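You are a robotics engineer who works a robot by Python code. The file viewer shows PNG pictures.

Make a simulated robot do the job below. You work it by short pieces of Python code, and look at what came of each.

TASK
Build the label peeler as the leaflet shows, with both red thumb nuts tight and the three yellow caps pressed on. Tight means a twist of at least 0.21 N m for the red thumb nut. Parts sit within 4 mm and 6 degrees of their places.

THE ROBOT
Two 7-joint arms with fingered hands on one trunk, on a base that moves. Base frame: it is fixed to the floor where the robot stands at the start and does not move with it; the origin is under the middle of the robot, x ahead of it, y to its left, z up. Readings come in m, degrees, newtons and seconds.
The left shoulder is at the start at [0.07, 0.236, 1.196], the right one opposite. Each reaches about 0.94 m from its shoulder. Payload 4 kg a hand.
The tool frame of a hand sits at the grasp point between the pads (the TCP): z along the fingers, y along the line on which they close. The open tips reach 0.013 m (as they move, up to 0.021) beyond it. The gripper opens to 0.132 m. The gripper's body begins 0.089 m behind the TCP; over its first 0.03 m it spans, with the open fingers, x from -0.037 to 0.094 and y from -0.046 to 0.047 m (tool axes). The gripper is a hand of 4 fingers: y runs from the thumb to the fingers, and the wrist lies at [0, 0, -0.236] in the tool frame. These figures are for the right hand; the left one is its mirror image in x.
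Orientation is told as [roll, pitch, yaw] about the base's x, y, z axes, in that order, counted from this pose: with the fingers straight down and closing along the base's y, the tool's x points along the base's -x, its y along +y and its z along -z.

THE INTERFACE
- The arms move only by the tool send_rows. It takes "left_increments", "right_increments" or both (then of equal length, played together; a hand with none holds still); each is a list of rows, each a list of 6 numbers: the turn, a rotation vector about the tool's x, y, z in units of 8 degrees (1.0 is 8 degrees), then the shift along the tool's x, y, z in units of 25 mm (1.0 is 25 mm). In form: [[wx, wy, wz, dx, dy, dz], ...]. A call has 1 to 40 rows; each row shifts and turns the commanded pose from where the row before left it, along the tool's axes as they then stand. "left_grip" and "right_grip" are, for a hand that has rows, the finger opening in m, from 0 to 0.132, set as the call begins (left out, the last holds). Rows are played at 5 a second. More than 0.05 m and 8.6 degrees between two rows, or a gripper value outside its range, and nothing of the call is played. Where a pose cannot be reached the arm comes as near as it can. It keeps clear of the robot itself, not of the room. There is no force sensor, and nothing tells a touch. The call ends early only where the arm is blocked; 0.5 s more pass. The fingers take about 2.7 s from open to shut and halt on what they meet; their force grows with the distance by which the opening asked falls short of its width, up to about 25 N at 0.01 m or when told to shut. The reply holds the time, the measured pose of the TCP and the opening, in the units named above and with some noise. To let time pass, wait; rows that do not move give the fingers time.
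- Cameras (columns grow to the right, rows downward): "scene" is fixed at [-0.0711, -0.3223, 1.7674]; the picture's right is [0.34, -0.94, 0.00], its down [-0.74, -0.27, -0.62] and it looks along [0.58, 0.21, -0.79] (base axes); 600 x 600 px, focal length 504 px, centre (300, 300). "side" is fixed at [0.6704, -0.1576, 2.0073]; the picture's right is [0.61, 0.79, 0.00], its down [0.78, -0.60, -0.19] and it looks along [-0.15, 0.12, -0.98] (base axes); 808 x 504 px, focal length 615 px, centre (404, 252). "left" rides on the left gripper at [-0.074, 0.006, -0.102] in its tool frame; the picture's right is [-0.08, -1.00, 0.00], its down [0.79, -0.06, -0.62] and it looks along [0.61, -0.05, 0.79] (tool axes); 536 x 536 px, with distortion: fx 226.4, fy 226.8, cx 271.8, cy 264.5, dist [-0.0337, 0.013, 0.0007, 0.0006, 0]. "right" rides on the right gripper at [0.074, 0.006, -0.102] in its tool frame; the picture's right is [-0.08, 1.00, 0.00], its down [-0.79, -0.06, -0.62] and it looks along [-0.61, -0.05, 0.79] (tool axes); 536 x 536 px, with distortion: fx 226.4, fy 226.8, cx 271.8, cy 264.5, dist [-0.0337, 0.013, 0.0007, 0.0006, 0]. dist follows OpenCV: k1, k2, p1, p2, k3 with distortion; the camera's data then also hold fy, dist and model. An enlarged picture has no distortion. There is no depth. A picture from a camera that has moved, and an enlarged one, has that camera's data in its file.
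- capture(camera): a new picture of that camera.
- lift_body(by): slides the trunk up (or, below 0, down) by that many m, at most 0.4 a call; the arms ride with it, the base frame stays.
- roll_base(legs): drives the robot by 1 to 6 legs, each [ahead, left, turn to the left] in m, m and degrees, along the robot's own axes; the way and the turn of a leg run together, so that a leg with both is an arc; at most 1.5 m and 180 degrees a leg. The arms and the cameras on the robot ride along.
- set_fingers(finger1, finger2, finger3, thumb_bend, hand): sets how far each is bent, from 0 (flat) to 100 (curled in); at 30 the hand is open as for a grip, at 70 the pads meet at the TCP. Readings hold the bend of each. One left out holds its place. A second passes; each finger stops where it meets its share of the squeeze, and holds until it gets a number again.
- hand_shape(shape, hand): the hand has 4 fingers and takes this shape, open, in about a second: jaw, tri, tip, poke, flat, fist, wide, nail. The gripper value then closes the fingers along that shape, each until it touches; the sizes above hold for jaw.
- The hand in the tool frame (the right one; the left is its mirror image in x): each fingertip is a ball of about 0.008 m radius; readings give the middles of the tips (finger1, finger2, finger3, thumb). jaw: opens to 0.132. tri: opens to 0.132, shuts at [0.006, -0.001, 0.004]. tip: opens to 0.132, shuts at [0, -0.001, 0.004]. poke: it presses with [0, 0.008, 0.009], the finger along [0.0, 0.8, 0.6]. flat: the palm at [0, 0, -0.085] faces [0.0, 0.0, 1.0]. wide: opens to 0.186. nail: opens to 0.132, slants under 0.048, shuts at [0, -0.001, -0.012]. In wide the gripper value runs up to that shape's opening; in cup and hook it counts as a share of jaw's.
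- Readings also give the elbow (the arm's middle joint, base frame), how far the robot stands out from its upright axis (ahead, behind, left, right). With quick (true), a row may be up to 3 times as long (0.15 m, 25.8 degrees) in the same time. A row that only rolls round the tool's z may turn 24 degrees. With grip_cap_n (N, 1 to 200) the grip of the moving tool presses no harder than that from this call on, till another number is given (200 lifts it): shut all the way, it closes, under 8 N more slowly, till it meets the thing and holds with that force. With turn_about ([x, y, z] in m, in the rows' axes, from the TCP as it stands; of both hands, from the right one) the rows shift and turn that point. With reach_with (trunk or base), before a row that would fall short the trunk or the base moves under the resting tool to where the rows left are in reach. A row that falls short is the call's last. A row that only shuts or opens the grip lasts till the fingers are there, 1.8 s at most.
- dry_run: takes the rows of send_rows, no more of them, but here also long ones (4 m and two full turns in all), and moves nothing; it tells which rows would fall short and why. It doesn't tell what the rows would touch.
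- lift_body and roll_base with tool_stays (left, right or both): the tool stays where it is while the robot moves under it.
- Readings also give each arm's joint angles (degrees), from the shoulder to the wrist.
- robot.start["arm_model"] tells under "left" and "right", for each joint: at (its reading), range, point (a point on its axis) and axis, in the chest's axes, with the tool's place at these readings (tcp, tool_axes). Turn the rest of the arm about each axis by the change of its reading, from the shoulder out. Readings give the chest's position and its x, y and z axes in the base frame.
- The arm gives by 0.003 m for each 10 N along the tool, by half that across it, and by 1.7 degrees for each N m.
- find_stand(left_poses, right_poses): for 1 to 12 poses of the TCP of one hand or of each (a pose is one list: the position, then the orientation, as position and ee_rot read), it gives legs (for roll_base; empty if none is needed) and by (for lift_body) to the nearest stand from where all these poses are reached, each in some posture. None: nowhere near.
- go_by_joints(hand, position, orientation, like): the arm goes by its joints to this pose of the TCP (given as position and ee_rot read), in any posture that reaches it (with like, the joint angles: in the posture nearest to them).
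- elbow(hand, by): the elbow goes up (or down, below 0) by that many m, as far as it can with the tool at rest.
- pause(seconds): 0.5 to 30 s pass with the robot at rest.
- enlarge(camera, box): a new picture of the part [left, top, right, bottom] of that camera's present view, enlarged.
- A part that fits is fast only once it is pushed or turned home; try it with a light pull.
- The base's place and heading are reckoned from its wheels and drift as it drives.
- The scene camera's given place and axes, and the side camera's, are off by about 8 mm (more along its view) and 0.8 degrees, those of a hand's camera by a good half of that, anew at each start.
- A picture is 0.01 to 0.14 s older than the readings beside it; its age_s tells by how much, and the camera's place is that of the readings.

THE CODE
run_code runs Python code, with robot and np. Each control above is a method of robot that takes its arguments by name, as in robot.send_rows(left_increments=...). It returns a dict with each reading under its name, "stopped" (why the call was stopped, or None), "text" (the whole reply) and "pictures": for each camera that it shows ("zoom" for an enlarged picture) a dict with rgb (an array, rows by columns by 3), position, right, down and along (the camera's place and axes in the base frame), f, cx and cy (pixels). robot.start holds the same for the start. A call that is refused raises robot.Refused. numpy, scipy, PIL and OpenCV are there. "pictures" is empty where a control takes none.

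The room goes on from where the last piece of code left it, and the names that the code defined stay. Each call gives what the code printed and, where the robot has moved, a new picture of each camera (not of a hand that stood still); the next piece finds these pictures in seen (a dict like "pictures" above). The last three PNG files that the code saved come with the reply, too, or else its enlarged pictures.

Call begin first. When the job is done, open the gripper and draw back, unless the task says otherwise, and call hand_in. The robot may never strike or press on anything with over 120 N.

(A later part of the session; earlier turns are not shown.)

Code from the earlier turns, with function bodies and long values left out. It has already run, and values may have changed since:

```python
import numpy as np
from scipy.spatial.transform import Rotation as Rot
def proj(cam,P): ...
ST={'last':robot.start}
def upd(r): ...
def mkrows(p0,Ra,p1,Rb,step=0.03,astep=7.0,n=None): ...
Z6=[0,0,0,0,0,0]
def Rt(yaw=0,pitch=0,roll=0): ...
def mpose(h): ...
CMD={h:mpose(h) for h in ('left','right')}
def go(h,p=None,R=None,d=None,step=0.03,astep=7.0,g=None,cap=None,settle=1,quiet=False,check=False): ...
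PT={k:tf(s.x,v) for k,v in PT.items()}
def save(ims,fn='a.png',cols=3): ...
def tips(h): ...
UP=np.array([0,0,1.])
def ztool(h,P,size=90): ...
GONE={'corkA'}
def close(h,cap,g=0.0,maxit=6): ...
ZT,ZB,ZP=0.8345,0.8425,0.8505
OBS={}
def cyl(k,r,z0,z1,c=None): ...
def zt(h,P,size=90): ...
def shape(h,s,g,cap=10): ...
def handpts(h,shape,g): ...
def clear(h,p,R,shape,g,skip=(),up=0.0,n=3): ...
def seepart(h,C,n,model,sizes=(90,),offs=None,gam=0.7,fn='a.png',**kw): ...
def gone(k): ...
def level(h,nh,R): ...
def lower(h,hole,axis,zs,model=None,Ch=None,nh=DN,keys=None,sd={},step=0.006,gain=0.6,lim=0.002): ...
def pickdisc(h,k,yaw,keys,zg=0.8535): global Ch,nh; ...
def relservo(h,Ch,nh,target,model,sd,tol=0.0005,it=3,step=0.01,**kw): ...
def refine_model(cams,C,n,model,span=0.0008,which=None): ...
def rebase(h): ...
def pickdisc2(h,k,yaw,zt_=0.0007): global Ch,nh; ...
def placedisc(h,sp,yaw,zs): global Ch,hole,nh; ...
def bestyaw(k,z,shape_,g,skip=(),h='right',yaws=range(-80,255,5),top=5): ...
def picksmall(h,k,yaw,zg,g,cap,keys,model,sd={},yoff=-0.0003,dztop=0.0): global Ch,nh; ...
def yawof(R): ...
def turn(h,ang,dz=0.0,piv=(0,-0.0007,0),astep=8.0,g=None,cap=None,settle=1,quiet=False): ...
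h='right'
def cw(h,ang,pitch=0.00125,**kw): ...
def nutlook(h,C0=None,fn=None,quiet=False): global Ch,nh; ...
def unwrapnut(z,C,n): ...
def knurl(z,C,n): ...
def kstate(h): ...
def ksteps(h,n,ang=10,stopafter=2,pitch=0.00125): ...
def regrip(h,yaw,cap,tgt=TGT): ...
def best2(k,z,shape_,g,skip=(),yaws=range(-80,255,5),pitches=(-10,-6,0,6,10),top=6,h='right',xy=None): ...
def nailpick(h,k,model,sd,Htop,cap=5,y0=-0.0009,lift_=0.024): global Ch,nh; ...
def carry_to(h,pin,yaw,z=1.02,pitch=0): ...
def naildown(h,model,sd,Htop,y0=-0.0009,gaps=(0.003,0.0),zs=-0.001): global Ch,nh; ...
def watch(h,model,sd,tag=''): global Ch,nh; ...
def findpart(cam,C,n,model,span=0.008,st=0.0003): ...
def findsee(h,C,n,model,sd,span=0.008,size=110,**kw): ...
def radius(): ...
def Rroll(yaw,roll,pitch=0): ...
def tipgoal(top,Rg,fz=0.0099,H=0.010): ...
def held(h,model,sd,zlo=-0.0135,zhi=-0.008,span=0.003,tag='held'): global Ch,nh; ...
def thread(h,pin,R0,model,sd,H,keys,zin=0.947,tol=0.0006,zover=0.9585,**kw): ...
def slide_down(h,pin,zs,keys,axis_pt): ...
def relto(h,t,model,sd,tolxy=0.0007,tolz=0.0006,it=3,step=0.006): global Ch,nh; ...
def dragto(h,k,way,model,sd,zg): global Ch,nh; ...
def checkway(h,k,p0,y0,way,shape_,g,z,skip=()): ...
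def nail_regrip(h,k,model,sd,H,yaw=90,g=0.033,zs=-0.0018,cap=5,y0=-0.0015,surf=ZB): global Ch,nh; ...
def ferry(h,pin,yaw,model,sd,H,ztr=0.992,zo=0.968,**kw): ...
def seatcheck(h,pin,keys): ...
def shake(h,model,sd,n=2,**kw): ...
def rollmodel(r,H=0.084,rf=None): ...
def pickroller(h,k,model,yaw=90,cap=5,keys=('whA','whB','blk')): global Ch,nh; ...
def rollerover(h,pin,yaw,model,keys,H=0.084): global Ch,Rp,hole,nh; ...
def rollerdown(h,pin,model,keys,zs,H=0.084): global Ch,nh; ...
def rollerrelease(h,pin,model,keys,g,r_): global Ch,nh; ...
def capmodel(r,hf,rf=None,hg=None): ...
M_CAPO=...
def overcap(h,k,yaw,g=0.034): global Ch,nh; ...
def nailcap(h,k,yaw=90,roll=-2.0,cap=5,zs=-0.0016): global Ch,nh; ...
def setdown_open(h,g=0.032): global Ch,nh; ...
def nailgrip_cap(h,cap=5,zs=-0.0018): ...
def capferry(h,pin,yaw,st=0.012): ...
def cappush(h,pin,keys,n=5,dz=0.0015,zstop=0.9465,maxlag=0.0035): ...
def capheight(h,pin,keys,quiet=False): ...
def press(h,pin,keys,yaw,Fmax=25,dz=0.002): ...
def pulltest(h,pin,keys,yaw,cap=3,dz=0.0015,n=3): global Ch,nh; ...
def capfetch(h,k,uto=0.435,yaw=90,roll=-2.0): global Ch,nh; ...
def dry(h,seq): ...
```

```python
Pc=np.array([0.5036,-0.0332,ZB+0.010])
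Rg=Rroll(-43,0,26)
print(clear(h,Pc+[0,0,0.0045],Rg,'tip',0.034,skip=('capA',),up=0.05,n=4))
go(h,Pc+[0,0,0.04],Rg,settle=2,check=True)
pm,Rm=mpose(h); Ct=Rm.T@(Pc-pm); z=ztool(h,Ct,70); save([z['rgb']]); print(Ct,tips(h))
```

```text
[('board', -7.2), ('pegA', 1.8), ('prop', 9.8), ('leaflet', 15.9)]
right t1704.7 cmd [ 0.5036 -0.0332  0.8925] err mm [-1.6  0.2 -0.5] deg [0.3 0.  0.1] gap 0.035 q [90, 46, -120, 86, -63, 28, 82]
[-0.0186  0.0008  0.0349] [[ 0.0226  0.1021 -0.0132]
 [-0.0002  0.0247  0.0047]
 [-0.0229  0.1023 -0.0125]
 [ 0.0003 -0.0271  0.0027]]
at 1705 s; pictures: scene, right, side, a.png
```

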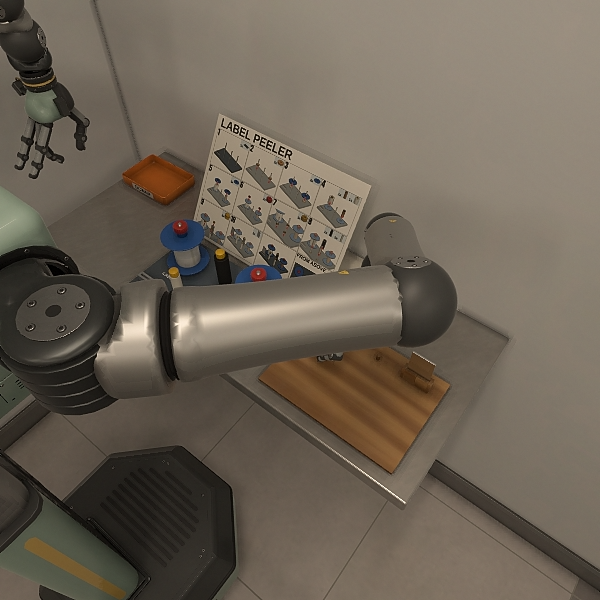

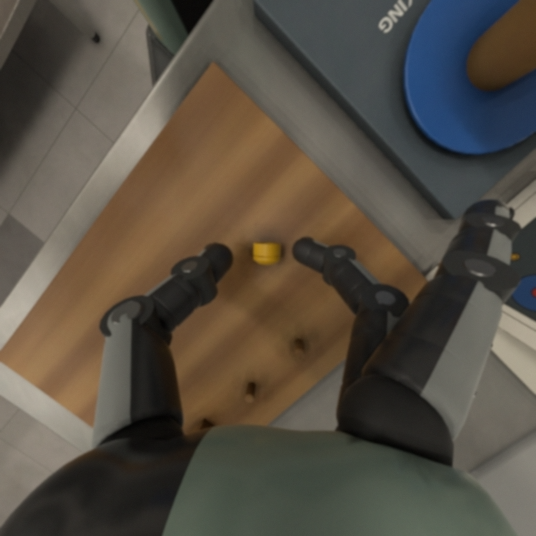

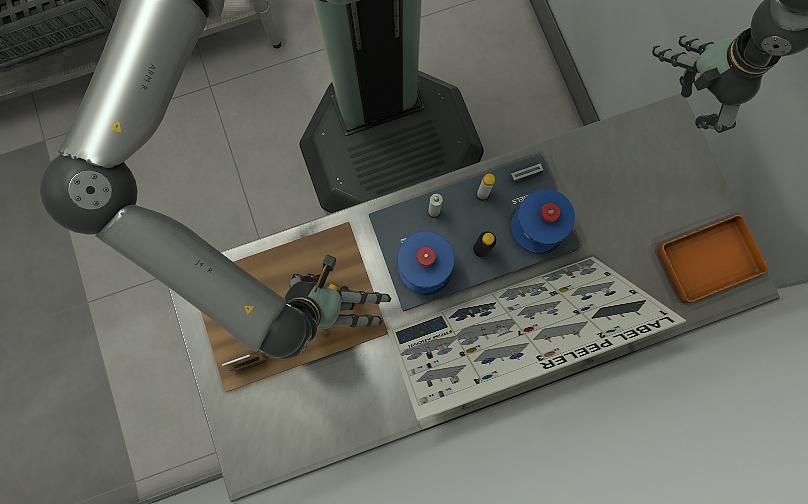

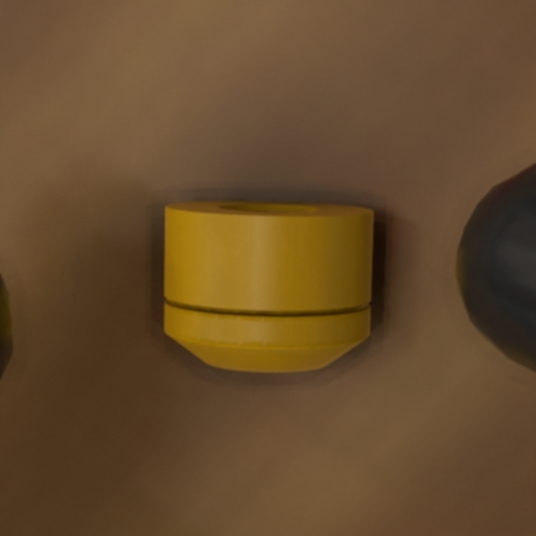

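```python
from scipy.spatial import ConvexHull
from scipy.optimize import least_squares
from scipy.ndimage import map_coordinates, gaussian_filter
PROF=[(0.010,0.0),(0.010,0.0119),(0.0060,0.0150)]
def basis(a):
    e1=np.cross(a,[0,1,0]) if abs(a[1])<0.9 else np.cross(a,[1,0,0]); e1/=np.linalg.norm(e1); return e1,np.cross(a,e1)
def cappts(G,a,prof=None,m=96,hg=0.006):
    e1,e2=basis(a); t=np.linspace(0,2*np.pi,m,endpoint=False); c=np.outer(np.cos(t),e1)+np.outer(np.sin(t),e2)
    return np.vstack([G+(hh-hg)*a+r*c for r,hh in (prof or PROF)])
def hullpts(cam,P,ds=6):
    q=proj(cam,P); H=ConvexHull(q); v=q[H.vertices]; v=np.vstack([v,v[:1]]); s=np.r_[0,np.cumsum(np.linalg.norm(np.diff(v,axis=0),axis=1))]
    ss=np.arange(0,s[-1],ds); pp=np.c_[np.interp(ss,s,v[:,0]),np.interp(ss,s,v[:,1])]; k=np.clip(np.searchsorted(s,ss,side='right')-1,0,len(v)-2)
    t=v[k+1]-v[k]; t/=np.linalg.norm(t,axis=1)[:,None]; return pp,np.c_[t[:,1],-t[:,0]]
def yel(rgb):
    f=gaussian_filter(rgb.astype(float),(1,1,0)); return (f[...,1]-f[...,2])/(f[...,1]+f[...,2]+10),f
def silfit(cam,G,a,sa=(0.1,0.1),ws=(30,14,7,4),sp=0.02,up=None,prof=None,ret=False):
    Y,f=yel(cam['rgb']); G=np.array(G,float); a=np.array(a,float)/np.linalg.norm(a); G0=G.copy(); a0=a.copy()
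    e1,e2=basis(a0) if up is None else (np.cross(up,a0)/np.linalg.norm(np.cross(up,a0)),up)
    x=np.zeros(5)
    def un(x):
        aa=a0+e1*x[3]+e2*x[4]; return G0+x[:3]*1e-3,aa/np.linalg.norm(aa)
    for w in ws:
        pp,nr=hullpts(cam,cappts(*un(x),prof)); o=np.arange(-w,w+0.01,0.5)
        S=pp[:,None]+nr[:,None]*o[None,:,None]; y=map_coordinates(Y,[S[...,1],S[...,0]],order=1,mode='nearest')
        g=y[:,:-2]-y[:,2:]; k=g.argmax(1); E=pp+nr*o[1:-1][k][:,None]
        Oo=E+nr*7; yo=map_coordinates(Y,[Oo[:,1],Oo[:,0]],order=1,mode='nearest'); rg=map_coordinates(f[...,0]/(f[...,2]+5),[Oo[:,1],Oo[:,0]],order=1,mode='nearest')
        Ii=E-nr*4; yi=map_coordinates(Y,[Ii[:,1],Ii[:,0]],order=1,mode='nearest')
        ok=(g.max(1)>0.03)&(yi>0.42)&(yo<0.4)&(rg>ST.get('rgmin',1.25))
        def res(x):
            H=ConvexHull(proj(cam,cappts(*un(x),prof))).equations; d=(E[ok]@H[:,:2].T+H[:,2]).max(1)
            return np.r_[d,x[:3]*1e-3/sp,x[3]/sa[0],x[4]/sa[1]]
        r=least_squares(res,x,loss='soft_l1',f_scale=max(0.7,w/8),x_scale=[1,1,1,.05,.05],diff_step=None); x=r.x
    G,a=un(x); d=res(x)[:-5]; im=cam['rgb'].copy(); pp,_=hullpts(cam,cappts(G,a,prof),3)
    for u_,v_ in pp:
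        if 0<=u_<im.shape[1] and 0<=v_<im.shape[0]: im[int(v_),int(u_)]=(0,255,255)
    for u_,v_ in E[ok]:
        if 0<=u_<im.shape[1]-1 and 0<=v_<im.shape[0]-1: im[int(v_):int(v_)+2,int(u_):int(u_)+2]=(255,0,0)
    ST['sil']=(int(ok.sum()),round(float(np.median(np.abs(d))),2),round(float(np.sqrt(np.mean(d**2))),2)); return G,a,im
pm,Rm=mpose(h); up=Rm.T@UP; a0=Rm.T@np.array([np.cos(np.radians(-43)),np.sin(np.radians(-43)),0])
for prof in ([(0.010,0.0),(0.010,0.0119),(0.0060,0.0150)],[(0.010,0.0),(0.010,0.012),(0.0055,0.0150)],[(0.010,0.0),(0.010,0.012),(0.0055,0.0150),(0.002,0.0155)],[(0.010,0.0),(0.010,0.012),(0.006,0.0152),(0.002,0.016)]):
    G,a,im=silfit(z,Ct,a0,sa=(0.2,0.005),up=up,prof=prof); A=Rm@a
    print(np.round(pm+Rm@G,4),np.degrees(np.arctan2(A[1],A[0])).round(1),np.degrees(np.arcsin(A[2])).round(1),ST['sil']); ST.setdefault('tmp',[]).append(im)
save(ST.pop('tmp'),cols=2)
```

```text
[ 0.5031 -0.0332  0.8533] -48.6 3.3 (115, 0.8, 1.48)
[ 0.5031 -0.0331  0.854 ] -48.7 3.3 (116, 0.89, 1.72)
[ 0.5031 -0.0331  0.854 ] -48.7 3.3 (116, 0.89, 1.72)
[ 0.503  -0.0333  0.8521] -48.8 3.9 (115, 0.86, 1.85)
at 1705 s; pictures: a.png
```

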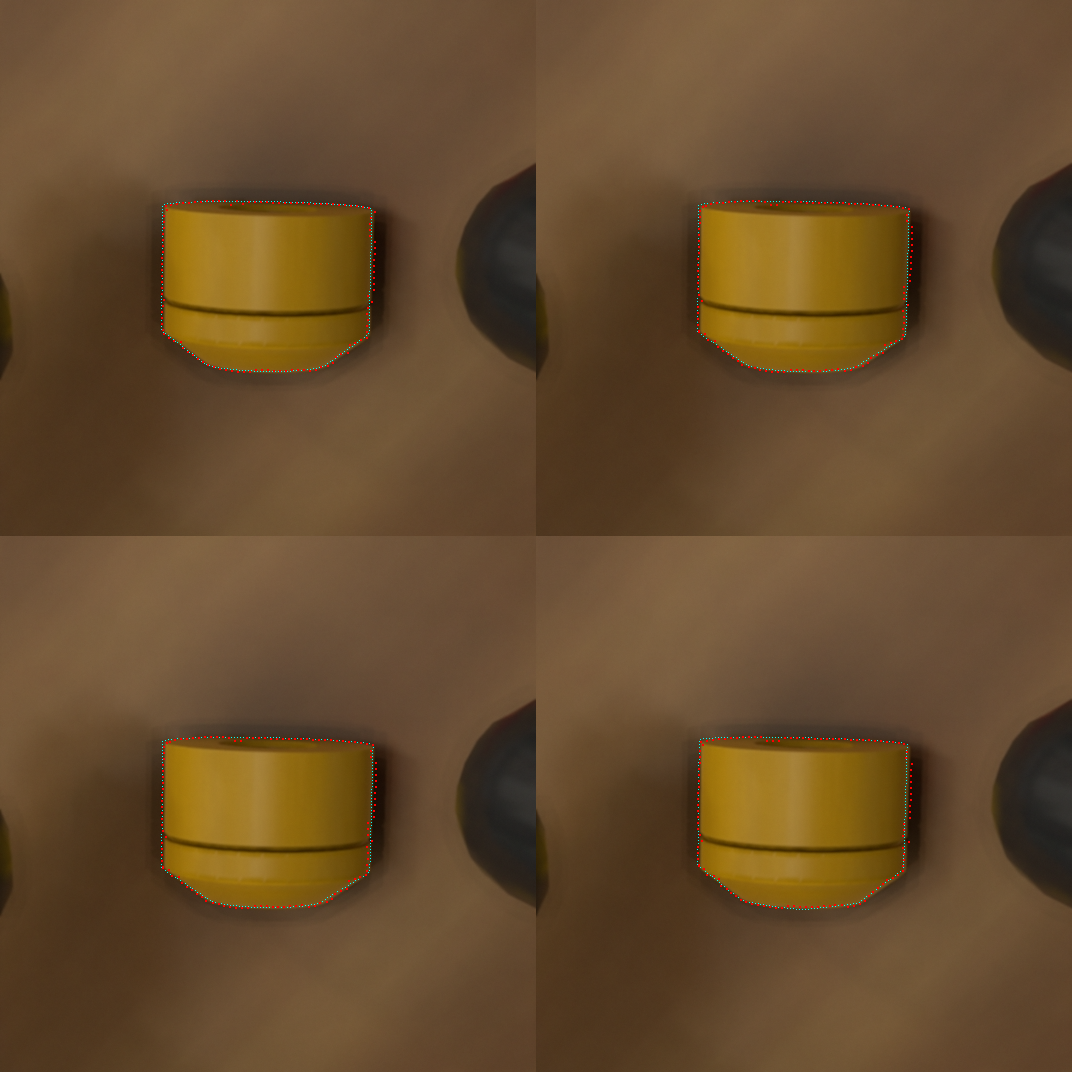

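```python
PROF=[(0.010,0.0),(0.010,0.0119),(0.0058,0.0151)]
def silfit(cam,G,a,sa=(0.1,0.1),ws=(30,14,7,4,3),sp=0.02,up=None,prof=None,Q=None):
    Y,f=yel(cam['rgb']); L=f[...,1]-f[...,2]; G0=np.array(G,float); a0=np.array(a,float)/np.linalg.norm(a)
    if up is None: e1,e2=basis(a0)
    else: a0=a0-up*(a0@up); a0/=np.linalg.norm(a0); e1,e2=np.cross(up,a0),up*0
    x=np.zeros(5); sp=np.ones(3)*sp; Q=np.eye(3) if Q is None else Q
    def un(x):
        aa=a0+e1*x[3]+e2*x[4]; return G0+x[:3]*1e-3,aa/np.linalg.norm(aa)
    for w in ws:
        pp,nr=hullpts(cam,cappts(*un(x),prof)); o=np.arange(-w,w+0.01,0.25)
        S=pp[:,None]+nr[:,None]*o[None,:,None]; y=map_coordinates(L,[S[...,1],S[...,0]],order=3,mode='nearest')
        g=y[:,:-4]-y[:,4:]; k=g.argmax(1); E=pp+nr*o[2:-2][k][:,None]
        at=lambda A,P: map_coordinates(A,[P[:,1],P[:,0]],order=1,mode='nearest')
        ok=(g.max(1)>4)&(at(Y,E-nr*4)>0.42)&(at(L,E+nr*6)<0.7*at(L,E-nr*4))&(at(f[...,0]/(f[...,2]+5),E+nr*14)>ST.get('rgmin',1.3))
        wt=np.ones(ok.sum())
        for it in range(3):
            def res(x):
                H=ConvexHull(proj(cam,cappts(*un(x),prof))).equations; d=(E[ok]@H[:,:2].T+H[:,2]).max(1)
                return np.r_[d*wt,Q@x[:3]*1e-3/sp,x[3]/sa[0],x[4]/sa[1]]
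            x=least_squares(res,x,x_scale=[1,1,1,.05,.05]).x; d=res(x)[:-5]/wt; wt=1/np.sqrt(1+(d/max(0.7,w/6))**2)
    G,a=un(x); im=cam['rgb'].copy(); pp,_=hullpts(cam,cappts(G,a,prof),3)
    for u_,v_ in pp:
        if 0<=u_<im.shape[1] and 0<=v_<im.shape[0]: im[int(v_),int(u_)]=(0,255,255)
    for u_,v_ in E[ok]:
        if 0<=u_<im.shape[1]-1 and 0<=v_<im.shape[0]-1: im[int(v_):int(v_)+2,int(u_):int(u_)+2]=(255,0,0)
    ST['sil']=(int(ok.sum()),round(float(np.median(np.abs(d))),2),round(float(np.sqrt(np.mean(d**2))),2)); return G,a,im
ims=[]
for prof in ([(0.010,0.0),(0.010,0.0119),(0.0060,0.0150)],[(0.010,0.0),(0.010,0.012),(0.0060,0.0152)],[(0.010,0.0),(0.010,0.012),(0.0055,0.0154)],[(0.010,0.0),(0.010,0.012),(0.006,0.0150),(0.002,0.0158)]):
    G,a,im=silfit(z,Ct,a0,sa=(0.2,0.2),up=up,prof=prof); A=Rm@a
    print(np.round(pm+Rm@G,4),np.degrees(np.arctan2(A[1],A[0])).round(1),np.degrees(np.arcsin(A[2])).round(1),ST['sil']); ims.append(im)
save(ims[:2],cols=2)
```

```text
[ 0.5035 -0.0337  0.8504] -48.8 -0.0 (114, 1.29, 1.56)
[ 0.5035 -0.0338  0.8494] -48.9 0.0 (114, 1.84, 1.85)
[ 0.5035 -0.0337  0.8501] -48.9 -0.0 (113, 1.46, 1.7)
[ 0.5035 -0.0337  0.8502] -48.9 0.0 (114, 1.39, 1.56)
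at 1705 s; pictures: a.png
```

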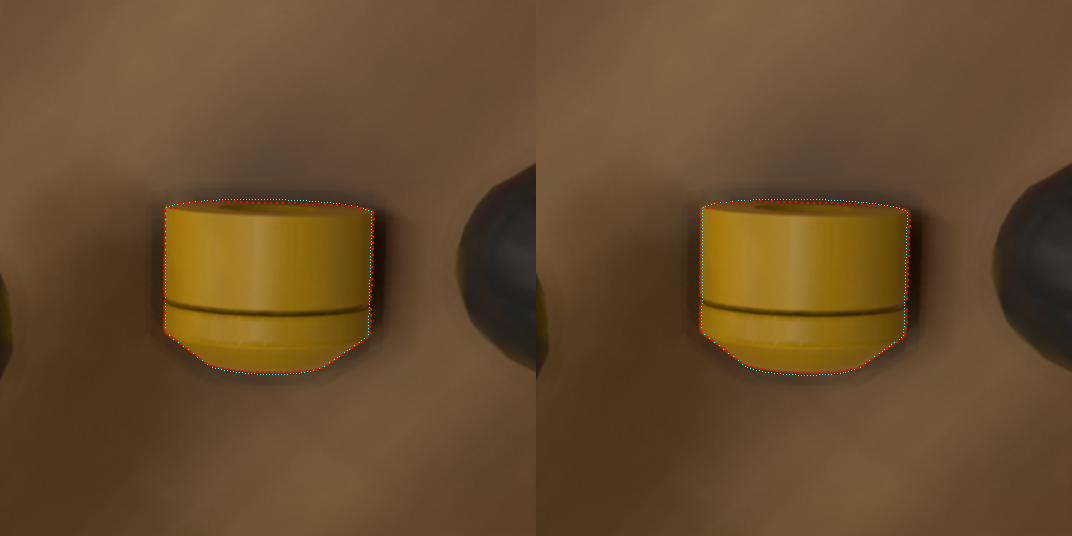

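```python
ims=[]
for prof in ([(0.010,0.0),(0.010,0.0119),(0.0060,0.0150)],[(0.010,0.0),(0.010,0.0118),(0.0060,0.0147)],[(0.010,0.0),(0.010,0.012),(0.0055,0.015)],[(0.0095,0.0),(0.010,0.0005),(0.010,0.012),(0.006,0.0150)],[(0.0095,0.0),(0.010,0.0005),(0.010,0.0119),(0.0058,0.0148)]):
  for u_ in (None,up):
    G,a,im=silfit(z,Ct,a0,sa=(0.2,0.2),up=u_,prof=prof); A=Rm@a
    print(np.round(pm+Rm@G,4),np.degrees(np.arctan2(A[1],A[0])).round(1),np.degrees(np.arcsin(A[2])).round(1),ST['sil']); ims.append(im)
save(ims[:2],cols=2)
```

```text
[ 0.5033 -0.0333  0.8525] -49.0 3.1 (115, 0.23, 0.56)
[ 0.5035 -0.0337  0.8504] -48.8 -0.0 (114, 1.29, 1.56)
[ 0.5034 -0.0334  0.8526] -49.0 1.6 (114, 0.26, 0.7)
[ 0.5035 -0.0336  0.8517] -49.0 -0.0 (114, 0.62, 1.13)
[ 0.5033 -0.0333  0.8526] -49.0 2.7 (115, 0.33, 0.7)
[ 0.5035 -0.0336  0.8512] -49.0 -0.0 (113, 0.96, 1.45)
[ 0.5032 -0.0332  0.8526] -49.0 2.9 (114, 0.23, 0.66)
[ 0.5034 -0.0336  0.8508] -49.0 0.0 (112, 1.14, 1.47)
[ 0.5033 -0.0334  0.8526] -49.1 1.8 (114, 0.35, 0.89)
[ 0.5034 -0.0335  0.8519] -49.0 -0.0 (113, 0.59, 1.19)
at 1705 s; pictures: a.png
```

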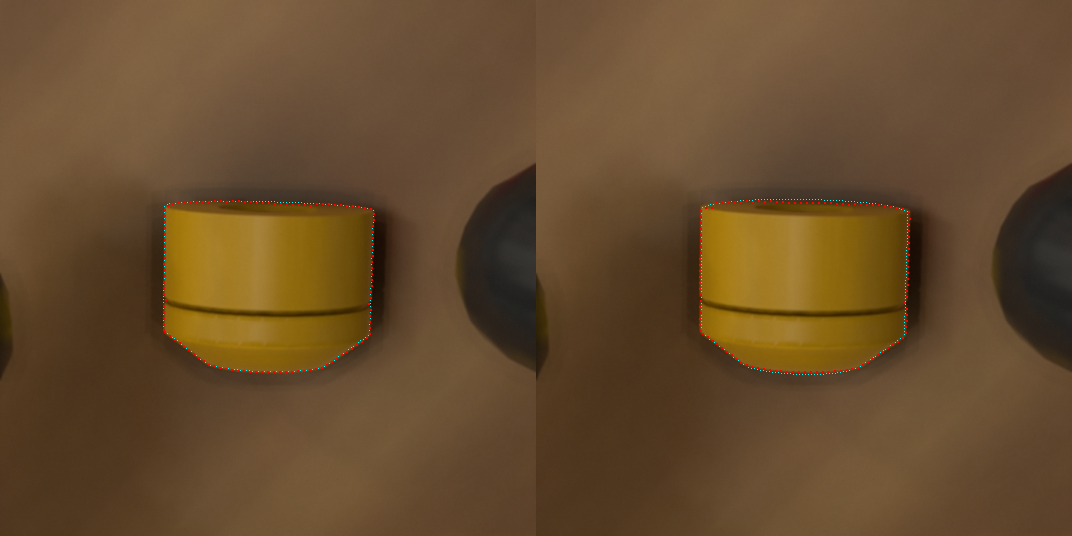

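```python
PROF=[(0.010,0.0),(0.010,0.0118),(0.0060,0.0147)]
def RP(yaw,pitch=0,up=0):
    return Rot.from_euler('z',yaw,degrees=True).as_matrix()@Rot.from_euler('x',up,degrees=True).as_matrix()@Rt(0,pitch)
MID=np.array([0,-0.0012,0.0044]); GA=np.array([0.5034,-0.0334,0.8526])
for pit in (0,10,15,20,25):
  for ro in (0,3,6):
    R=RP(-49,pit,ro); p=GA+[0,0,0.0015]-R@MID
    idle=[(p+R@np.array(q))[2]-ZB-0.009 for q in ([-0.023,0.09,-0.003],[-0.023,0.078,0.0035])]
    print(pit,ro,np.round(np.array(idle)*1e3,1),clear(h,p,R,'tip',0.034,skip=('capA',),up=0.03,n=3))
```

```text
0 0 [10.   3.5] [('pegA', 1.7), ('board', 2.5), ('prop', 11.7)]
0 3 [14.8  7.6] [('board', 1.2), ('pegA', 2.1), ('prop', 15.5)]
0 6 [19.5 11.8] [('board', -0.1), ('pegA', 3.2), ('prop', 20.0)]
10 0 [ 5.9 -0.5] [('board', -0.0), ('pegA', 0.2), ('prop', 10.4)]
10 3 [10.7  3.6] [('board', 1.2), ('pegA', 1.2), ('prop', 13.2)]
10 6 [15.4  7.8] [('board', -0.2), ('pegA', 2.3), ('prop', 17.1)]
15 0 [ 3.8 -2.5] [('board', -2.0), ('pegA', -0.5), ('prop', 10.1)]
15 3 [8.6 1.7] [('pegA', 0.4), ('board', 1.1), ('prop', 12.2)]
15 6 [13.3  5.8] [('board', -0.2), ('pegA', 1.6), ('prop', 15.7)]
20 0 [ 1.7 -4.4] [('board', -3.9), ('pegA', -1.8), ('prop', 10.0)]
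20 3 [ 6.5 -0.3] [('pegA', -0.3), ('board', 0.2), ('prop', 11.4)]
20 6 [11.2  3.9] [('board', -0.2), ('pegA', 1.2), ('prop', 14.3)]
25 0 [-0.4 -6.3] [('board', -5.8), ('pegA', -2.9), ('leaflet', 10.1)]
25 3 [ 4.4 -2.1] [('board', -1.6), ('pegA', -1.5), ('prop', 10.8)]
25 6 [9.1 2. ] [('board', -0.2), ('pegA', 0.2), ('prop', 13.1)]
at 1705 s; pictures: none, as the robot has not moved
```

```python
def seecap(h,G,a,ws=(30,14,7,4,3),size=70,tag='see',**kw):
    z=ztool(h,G,size); G,a,im=silfit(z,G,a,ws=ws,**kw); pm,Rm=mpose(h); A=Rm@a
    print('  %s t%.1f G'%(tag,ST['last']['t']),np.round(G*1e3,1),'a(tool) pitch %.1f side %.1f'%(np.degrees(np.arctan2(a[2],-a[0])),np.degrees(np.arcsin(a[1]))),'| world',np.round(pm+Rm@G,4),'az %.1f el %.1f'%(np.degrees(np.arctan2(A[1],A[0])),np.degrees(np.arcsin(A[2]))),ST['sil'],'gap',ST['last'][h+'_finger_gap'])
    ST['im']=im; return G,a
def capat(h,Gw,aw,**kw):
    pm,Rm=mpose(h); return seecap(h,Rm.T@(Gw-pm),Rm.T@aw,**kw)
def lyingdown(h,G,a,gaps,it=3):
    for gap in gaps:
        for i in range(it):
            up=mpose(h)[1].T@UP; e=G-(MID-up*gap)
            if i and np.linalg.norm(e-up*(e@up))<0.0006 and abs(e@up)<0.0006: break
            k_=1 if i==0 else 0.5; p0,R0=mpose(h); Gw=p0+R0@G; aw=R0@a
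            go(h,d=CMD[h][1]@e*k_,step=0.006,settle=2,quiet=True); G,a=capat(h,Gw,aw,sa=(0.05,0.05))
        print(' gap',gap,'err',np.round((G-(MID-up*gap))*1e3,1),'mpose-cmd',np.round((mpose(h)[0]-CMD[h][0])*1e3,1),tips(h).round(4).tolist())
    return G,a
aw=np.array([np.cos(np.radians(-49)),np.sin(np.radians(-49)),0.02])
R=RP(-49,0,2); go(h,GA+[0,0,0.022]-R@MID,R,settle=2,g=0.032,cap=10)
G,a=capat(h,GA,aw); ims=[ST['im']]
G,a=lyingdown(h,G,a,(0.008,0.003)); ims.append(ST['im']); save(ims)
```

```text
right t1706.0 cmd [ 0.5042 -0.0327  0.879 ] err mm [ 0.4 -0.4 -0.8] deg [ 0.  -0.  -0.1] gap 0.0307 q [90, 49, -120, 107, -59, -9, 104]
  see t1706.0 G [-0.2 -1.8 26.2] a(tool) pitch -1.8 side 0.1 | world [ 0.504  -0.0339  0.8519] az -49.0 el 1.8 (133, 0.3, 0.76) gap 0.0307
  see t1707.2 G [-0.3 -1.2 11. ] a(tool) pitch -1.8 side 0.1 | world [ 0.5048 -0.032   0.8522] az -49.0 el 1.7 (144, 0.25, 0.75) gap 0.0307
  see t1707.9 G [ 0.1 -1.8 12.2] a(tool) pitch -1.8 side 0.0 | world [ 0.5031 -0.0321  0.8528] az -49.1 el 1.7 (143, 0.25, 0.8) gap 0.0307
 gap 0.008 err [ 0.1 -0.4 -0.2] mpose-cmd [-0.4  1.6 -0.9] [[0.0229, 0.1023, -0.0102], [-0.0005, 0.0242, 0.0053], [-0.0231, 0.1036, -0.0116], [0.0, -0.0241, 0.0044]]
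  see t1708.6 G [-0.1 -1.4  7.3] a(tool) pitch -1.9 side 0.1 | world [ 0.5036 -0.0332  0.8519] az -49.0 el 1.8 (146, 0.26, 0.71) gap 0.0307
 gap 0.003 err [-0.  -0.1 -0.1] mpose-cmd [ 0.1  0.6 -1.8] [[0.0229, 0.1023, -0.0102], [-0.0005, 0.0242, 0.0053], [-0.0231, 0.1036, -0.0116], [0.0, -0.0241, 0.0044]]
at 1709 s; pictures: scene, right, side, a.png
```

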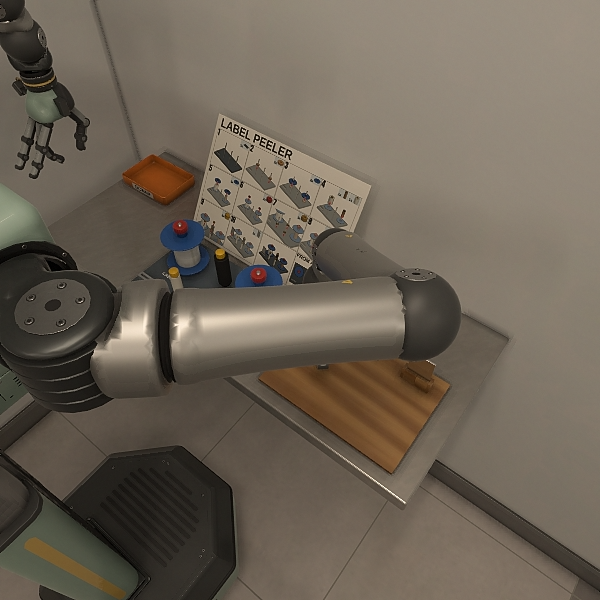

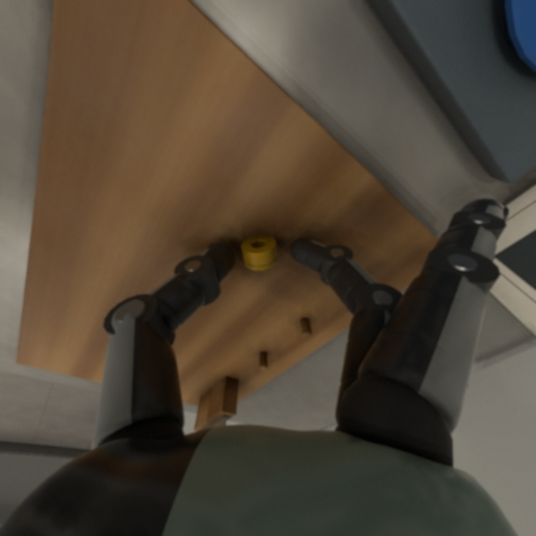

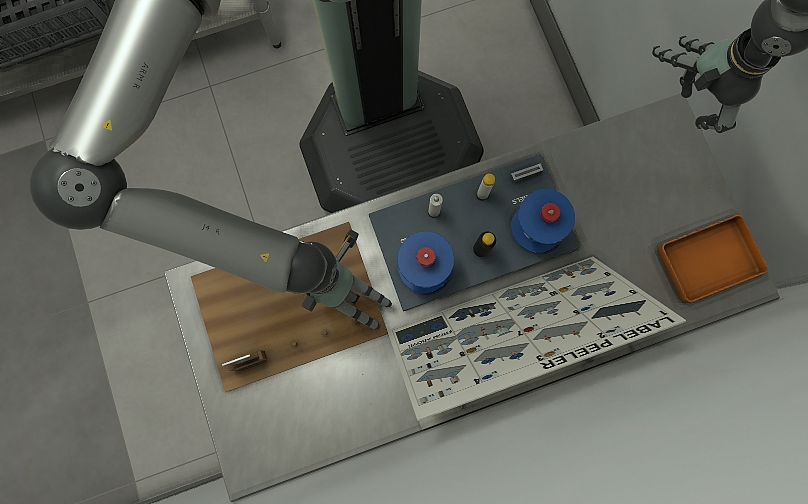

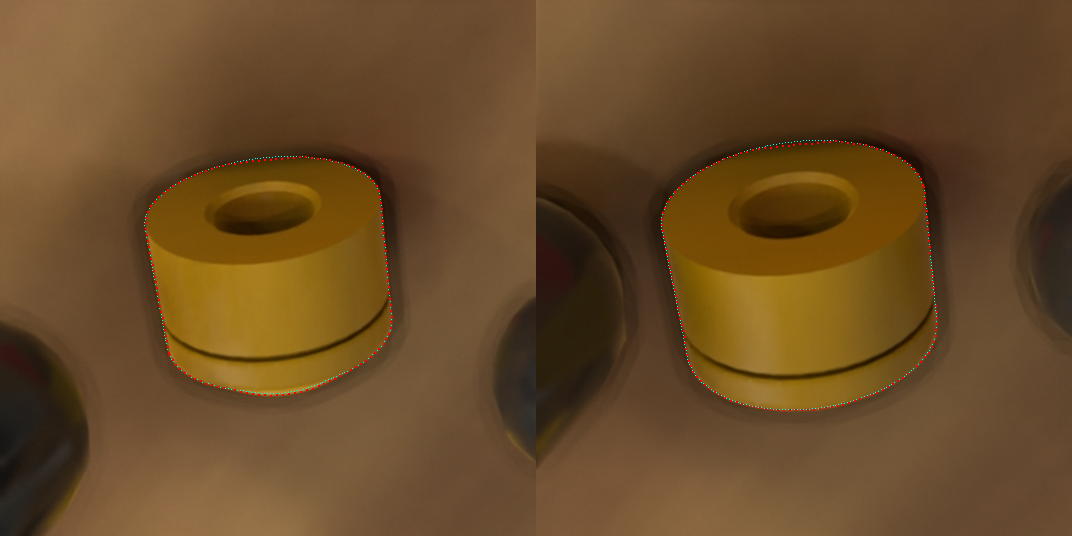

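```python
G,a=lyingdown(h,G,a,(0.0008,)); ims=[ST['im']]
close(h,3); G,a=seecap(h,G,a,sa=(0.1,0.1),ws=(20,10,6,4,3)); ims.append(ST['im']); print(np.round((mpose(h)[0]-CMD[h][0])*1e3,1))
save(ims)
```

```text
see t1709.4 G [-0.5 -0.6  6.2] a(tool) pitch -1.9 side 0.0 | world [ 0.5037 -0.0335  0.8524] az -49.0 el 1.8 (139, 0.26, 0.7) gap 0.031
  see t1710.5 G [-0.4 -1.2  5.6] a(tool) pitch -1.9 side 0.1 | world [ 0.5036 -0.0335  0.8526] az -49.2 el 1.8 (137, 0.25, 0.71) gap 0.0323
 gap 0.0008 err [-0.4  0.   0.4] mpose-cmd [-0.5  0.5 -0.3] [[0.0229, 0.1023, -0.0102], [-0.0005, 0.0242, 0.0053], [-0.0231, 0.1036, -0.0116], [-0.0003, -0.0263, 0.0031]]
  closed after 3 gap 0.0157 [[0.0235, 0.0906, -0.0035], [-0.0006, 0.0149, 0.0047], [-0.0231, 0.0951, -0.0061], [-0.0006, -0.0188, 0.0026]]
  see t1713.2 G [ 0.2 -1.5  5.2] a(tool) pitch -3.3 side 0.0 | world [ 0.5026 -0.0328  0.8518] az -49.1 el 3.2 (96, 0.44, 1.01) gap 0.0157
[-1.   0.9 -1.4]
at 1713 s; pictures: scene, right, side, a.png
```

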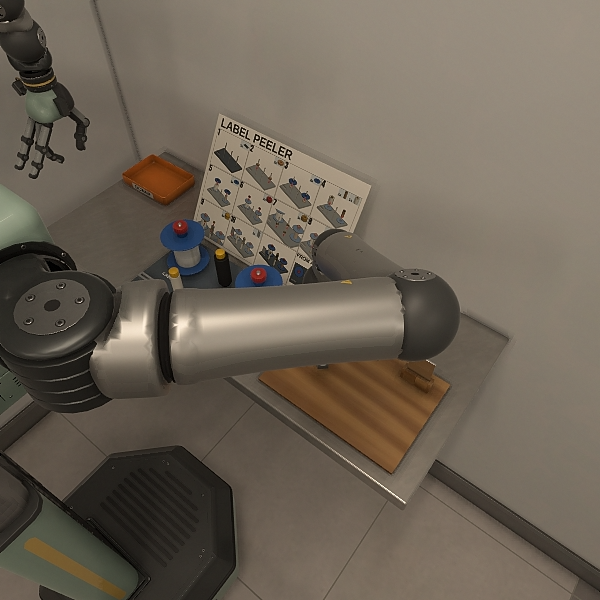

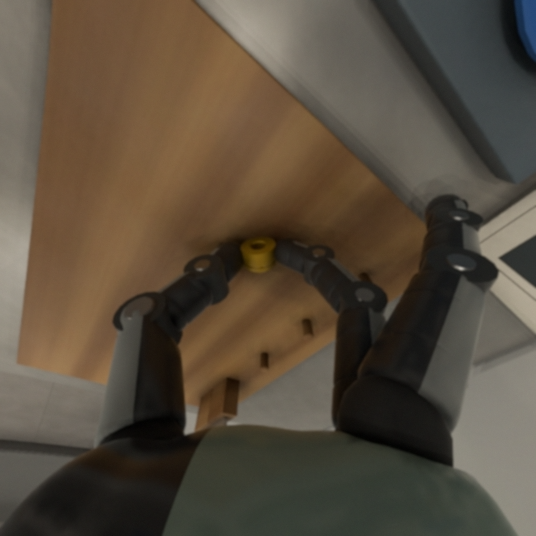

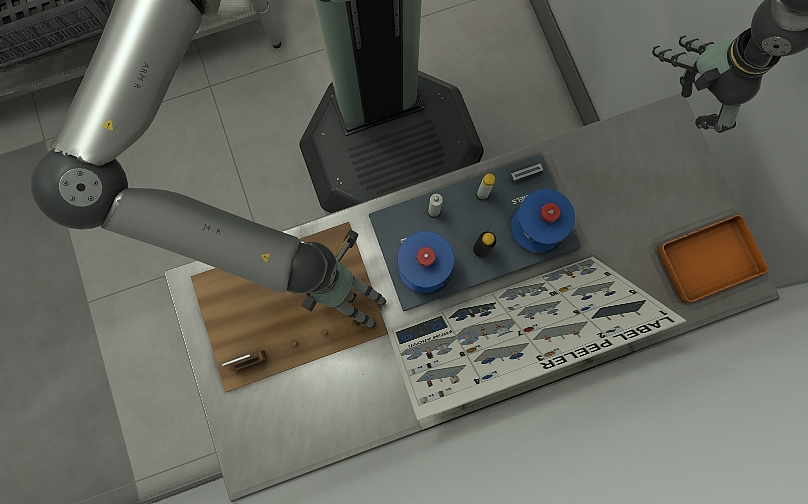

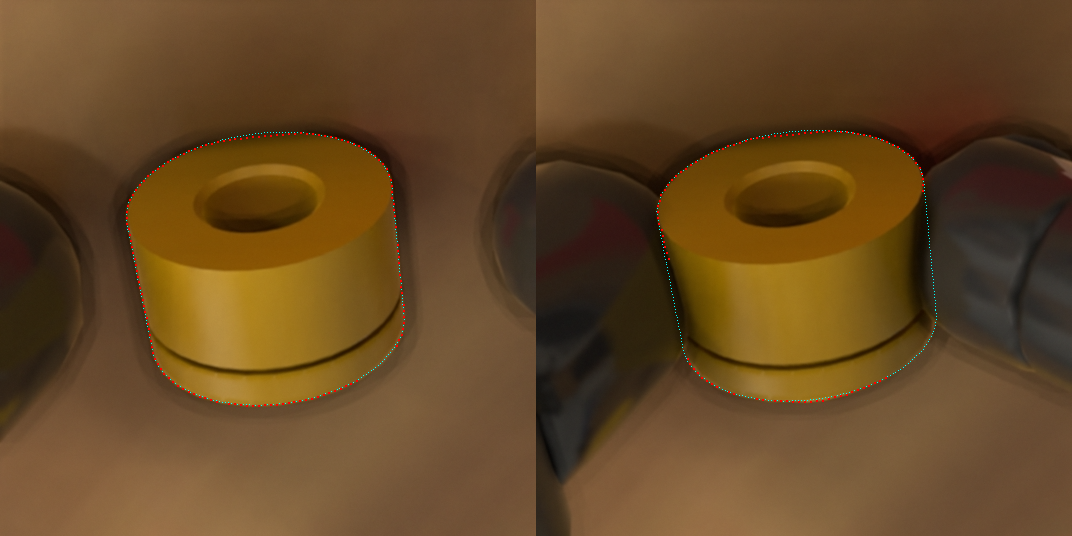

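```python
def chk(tag='held'):
    global G,a
    if ST['last'][h+'_finger_gap']<0.008: print('LOST',ST['last'][h+'_finger_gap']); raise RuntimeError('lost')
    G1,a1=seecap(h,G,a,sa=(0.1,0.1),ws=(20,10,6,4,3),tag=tag); bad=np.linalg.norm(G1-MID)>0.0045; G,a=G1,a1
    if bad: save([ST['im']]); raise RuntimeError('moved')
    return ST['im']
def capto(Gw,R,step=0.008,astep=5):
    p0,R0=CMD[h]; G0=p0+R0@G; rv=Rot.from_matrix(R@R0.T).as_rotvec(); n=int(max(np.linalg.norm(Gw-G0)/step,np.degrees(np.linalg.norm(rv))/astep))+1; rows=[]
    pa,Ra=p0,R0
    for i in range(1,n+1):
        Ri=Rot.from_rotvec(rv*i/n).as_matrix()@R0; pi=G0+(Gw-G0)*i/n-Ri@G; rows+=mkrows(pa,Ra,pi,Ri,0.03,8.0); pa,Ra=pi,Ri
    r=upd(robot.send_rows(**{h+'_increments':rows+[Z6]}))
    if r['stopped'] or 'out of reach' in r['text']: print(r['text']); CMD[h]=mpose(h); raise RuntimeError('stopped')
    CMD[h]=(pa,Ra)
go(h,d=[0,0,0.003],settle=1,quiet=True); ims=[chk()]
zc=(CMD[h][0]+CMD[h][1]@G)[2]; print(zc)
capto(np.array([0.485,-0.06,zc]),RP(-35,0,2)); ims.append(chk())
capto(np.array([0.47,-0.09,zc]),RP(0,0,2)); ims.append(chk()); save(ims); print(tips(h))
```

```text
held t1713.9 G [ 0.1 -1.3  5.3] a(tool) pitch -3.0 side 0.0 | world [ 0.5034 -0.0332  0.8554] az -49.0 el 3.0 (95, 0.22, 0.76) gap 0.0154
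0.8561172232599393
  held t1715.5 G [ 0.1 -1.3  5.4] a(tool) pitch -3.0 side 0.1 | world [ 0.4844 -0.0597  0.8527] az -35.2 el 2.8 (103, 0.25, 0.79) gap 0.0154
  held t1717.6 G [ 0.  -1.3  5.4] a(tool) pitch -2.9 side 0.1 | world [ 0.4711 -0.0879  0.8542] az 0.3 el 2.7 (110, 0.23, 0.71) gap 0.0154
[[ 0.0235  0.0906 -0.0035]
 [-0.0006  0.0149  0.0047]
 [-0.0231  0.0951 -0.0061]
 [-0.0006 -0.0188  0.0026]]
at 1718 s; pictures: scene, right, side, a.png
```

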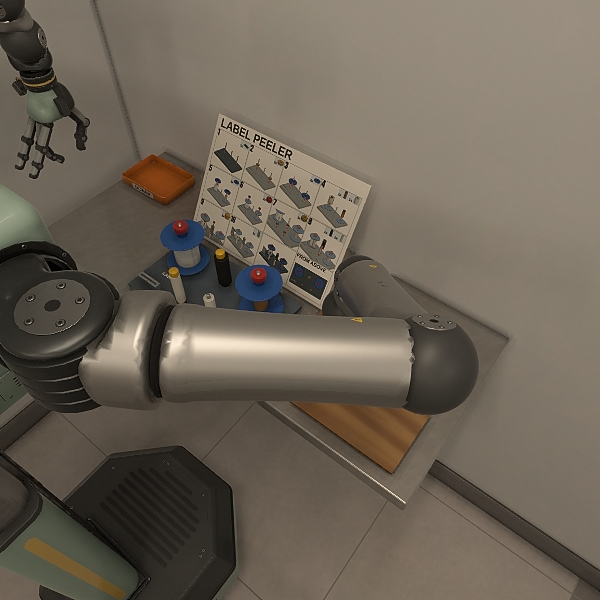

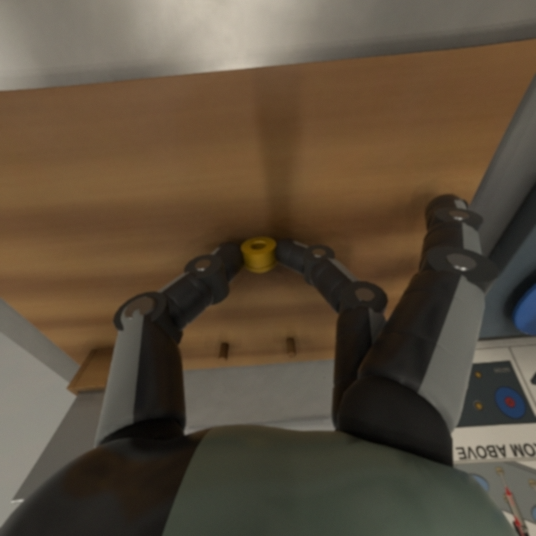

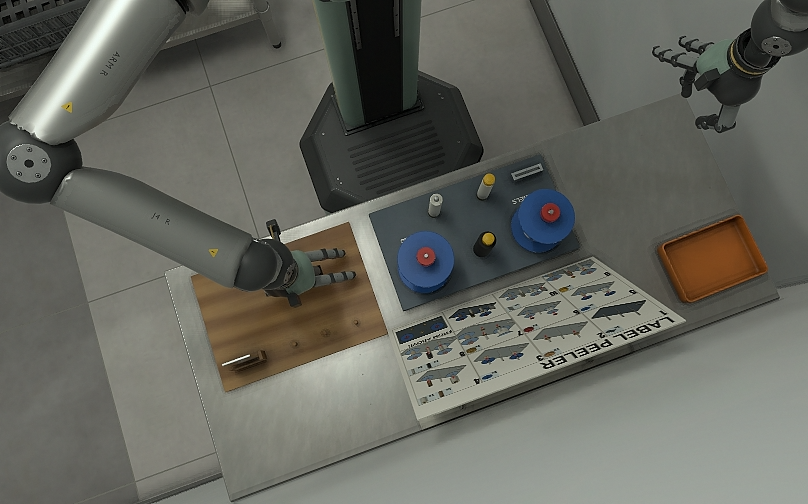

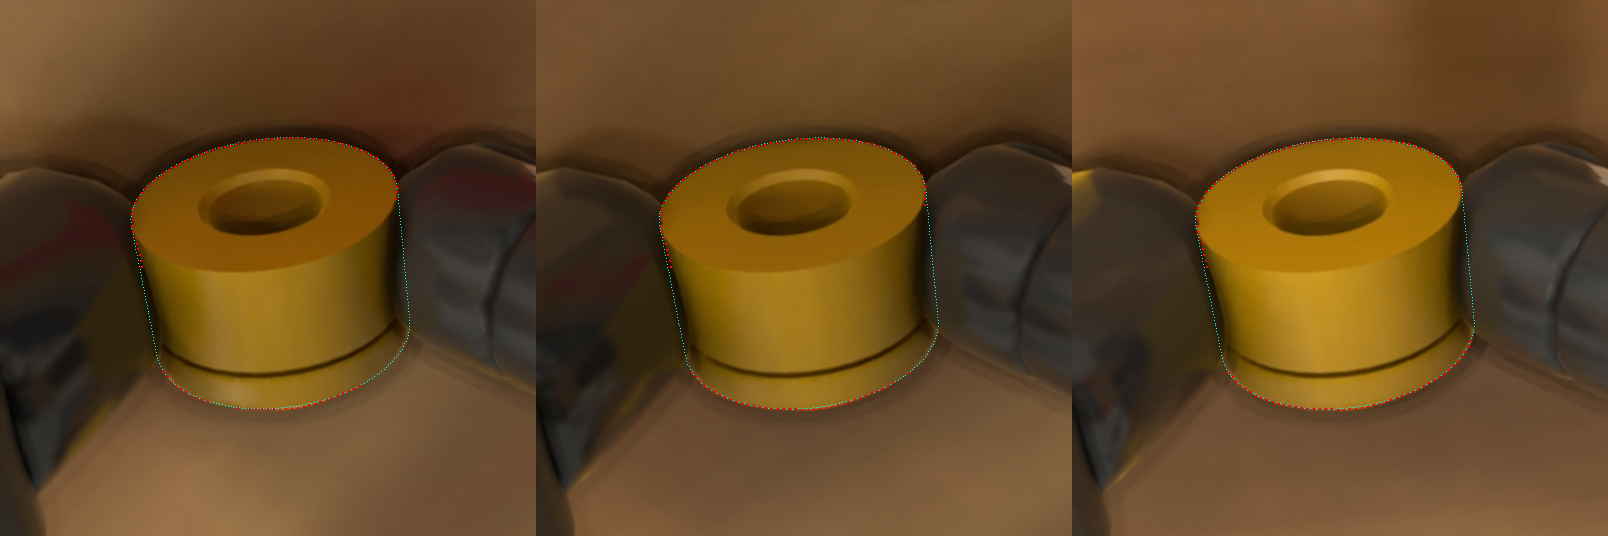

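```python
capto(np.array([0.455,-0.10,zc+0.001]),RP(45,0,2)); ims=[chk()]
capto(np.array([0.442,-0.11,zc+0.001]),RP(90,0,2)); ims.append(chk())
print(dry(h,[(CMD[h][0],RP(90,32,2)),(CMD[h][0],RP(90,-44,3))]))
for pit,up_,zz in ((30,2,0.0115),(33,2,0.0115),(-42,3,0.013),(-45,3,0.013)):
    R=RP(90,pit,up_); p=np.array([0.442,-0.11,ZB+zz])-R@MID; print(pit,clear(h,p,R,'tip',0.032,skip=('capA',),n=3),[np.round(p+R@np.array([x,0.09,-0.003]),4) for x in(.023,-.023)])
pm,Rm=mpose(h); print(pm+Rm@G); save(ims)
```

```text
held t1720.1 G [-0.1 -1.3  5.5] a(tool) pitch -2.7 side 0.1 | world [ 0.4559 -0.0999  0.8555] az 44.9 el 2.5 (111, 0.24, 0.79) gap 0.0154
  held t1722.3 G [-0.  -1.3  5.5] a(tool) pitch -2.8 side 0.3 | world [ 0.4419 -0.1096  0.8563] az 90.1 el 3.2 (107, 0.25, 0.69) gap 0.0154
('every row is in reach\nright fingertips at the last pose, as now bent (base frame): [[0.293, -0.23, 0.852], [0.374, -0.232, 0.858], [0.301, -0.2, 0.887], [0.405, -0.244, 0.858]]', 10)
30 [('board', 1.4), ('pegK', 77.8), ('pegB', 88.1)] [array([ 0.3515, -0.1262,  0.8751]), array([ 0.3507, -0.0864,  0.8521])]
33 [('board', 1.4), ('pegK', 77.0), ('pegB', 88.6)] [array([ 0.3515, -0.1253,  0.8759]), array([ 0.3506, -0.0867,  0.8509])]
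-42 [('board', 2.4), ('holder', 71.5), ('pegB', 74.2)] [array([ 0.3504, -0.132 ,  0.8504]), array([ 0.352 , -0.0979,  0.8811])]
-45 [('board', 2.4), ('holder', 70.2), ('pegB', 73.9)] [array([ 0.3503, -0.1315,  0.8493]), array([ 0.3521, -0.099 ,  0.8817])]
[ 0.4419 -0.1096  0.8563]
at 1722 s; pictures: scene, right, side, a.png
```

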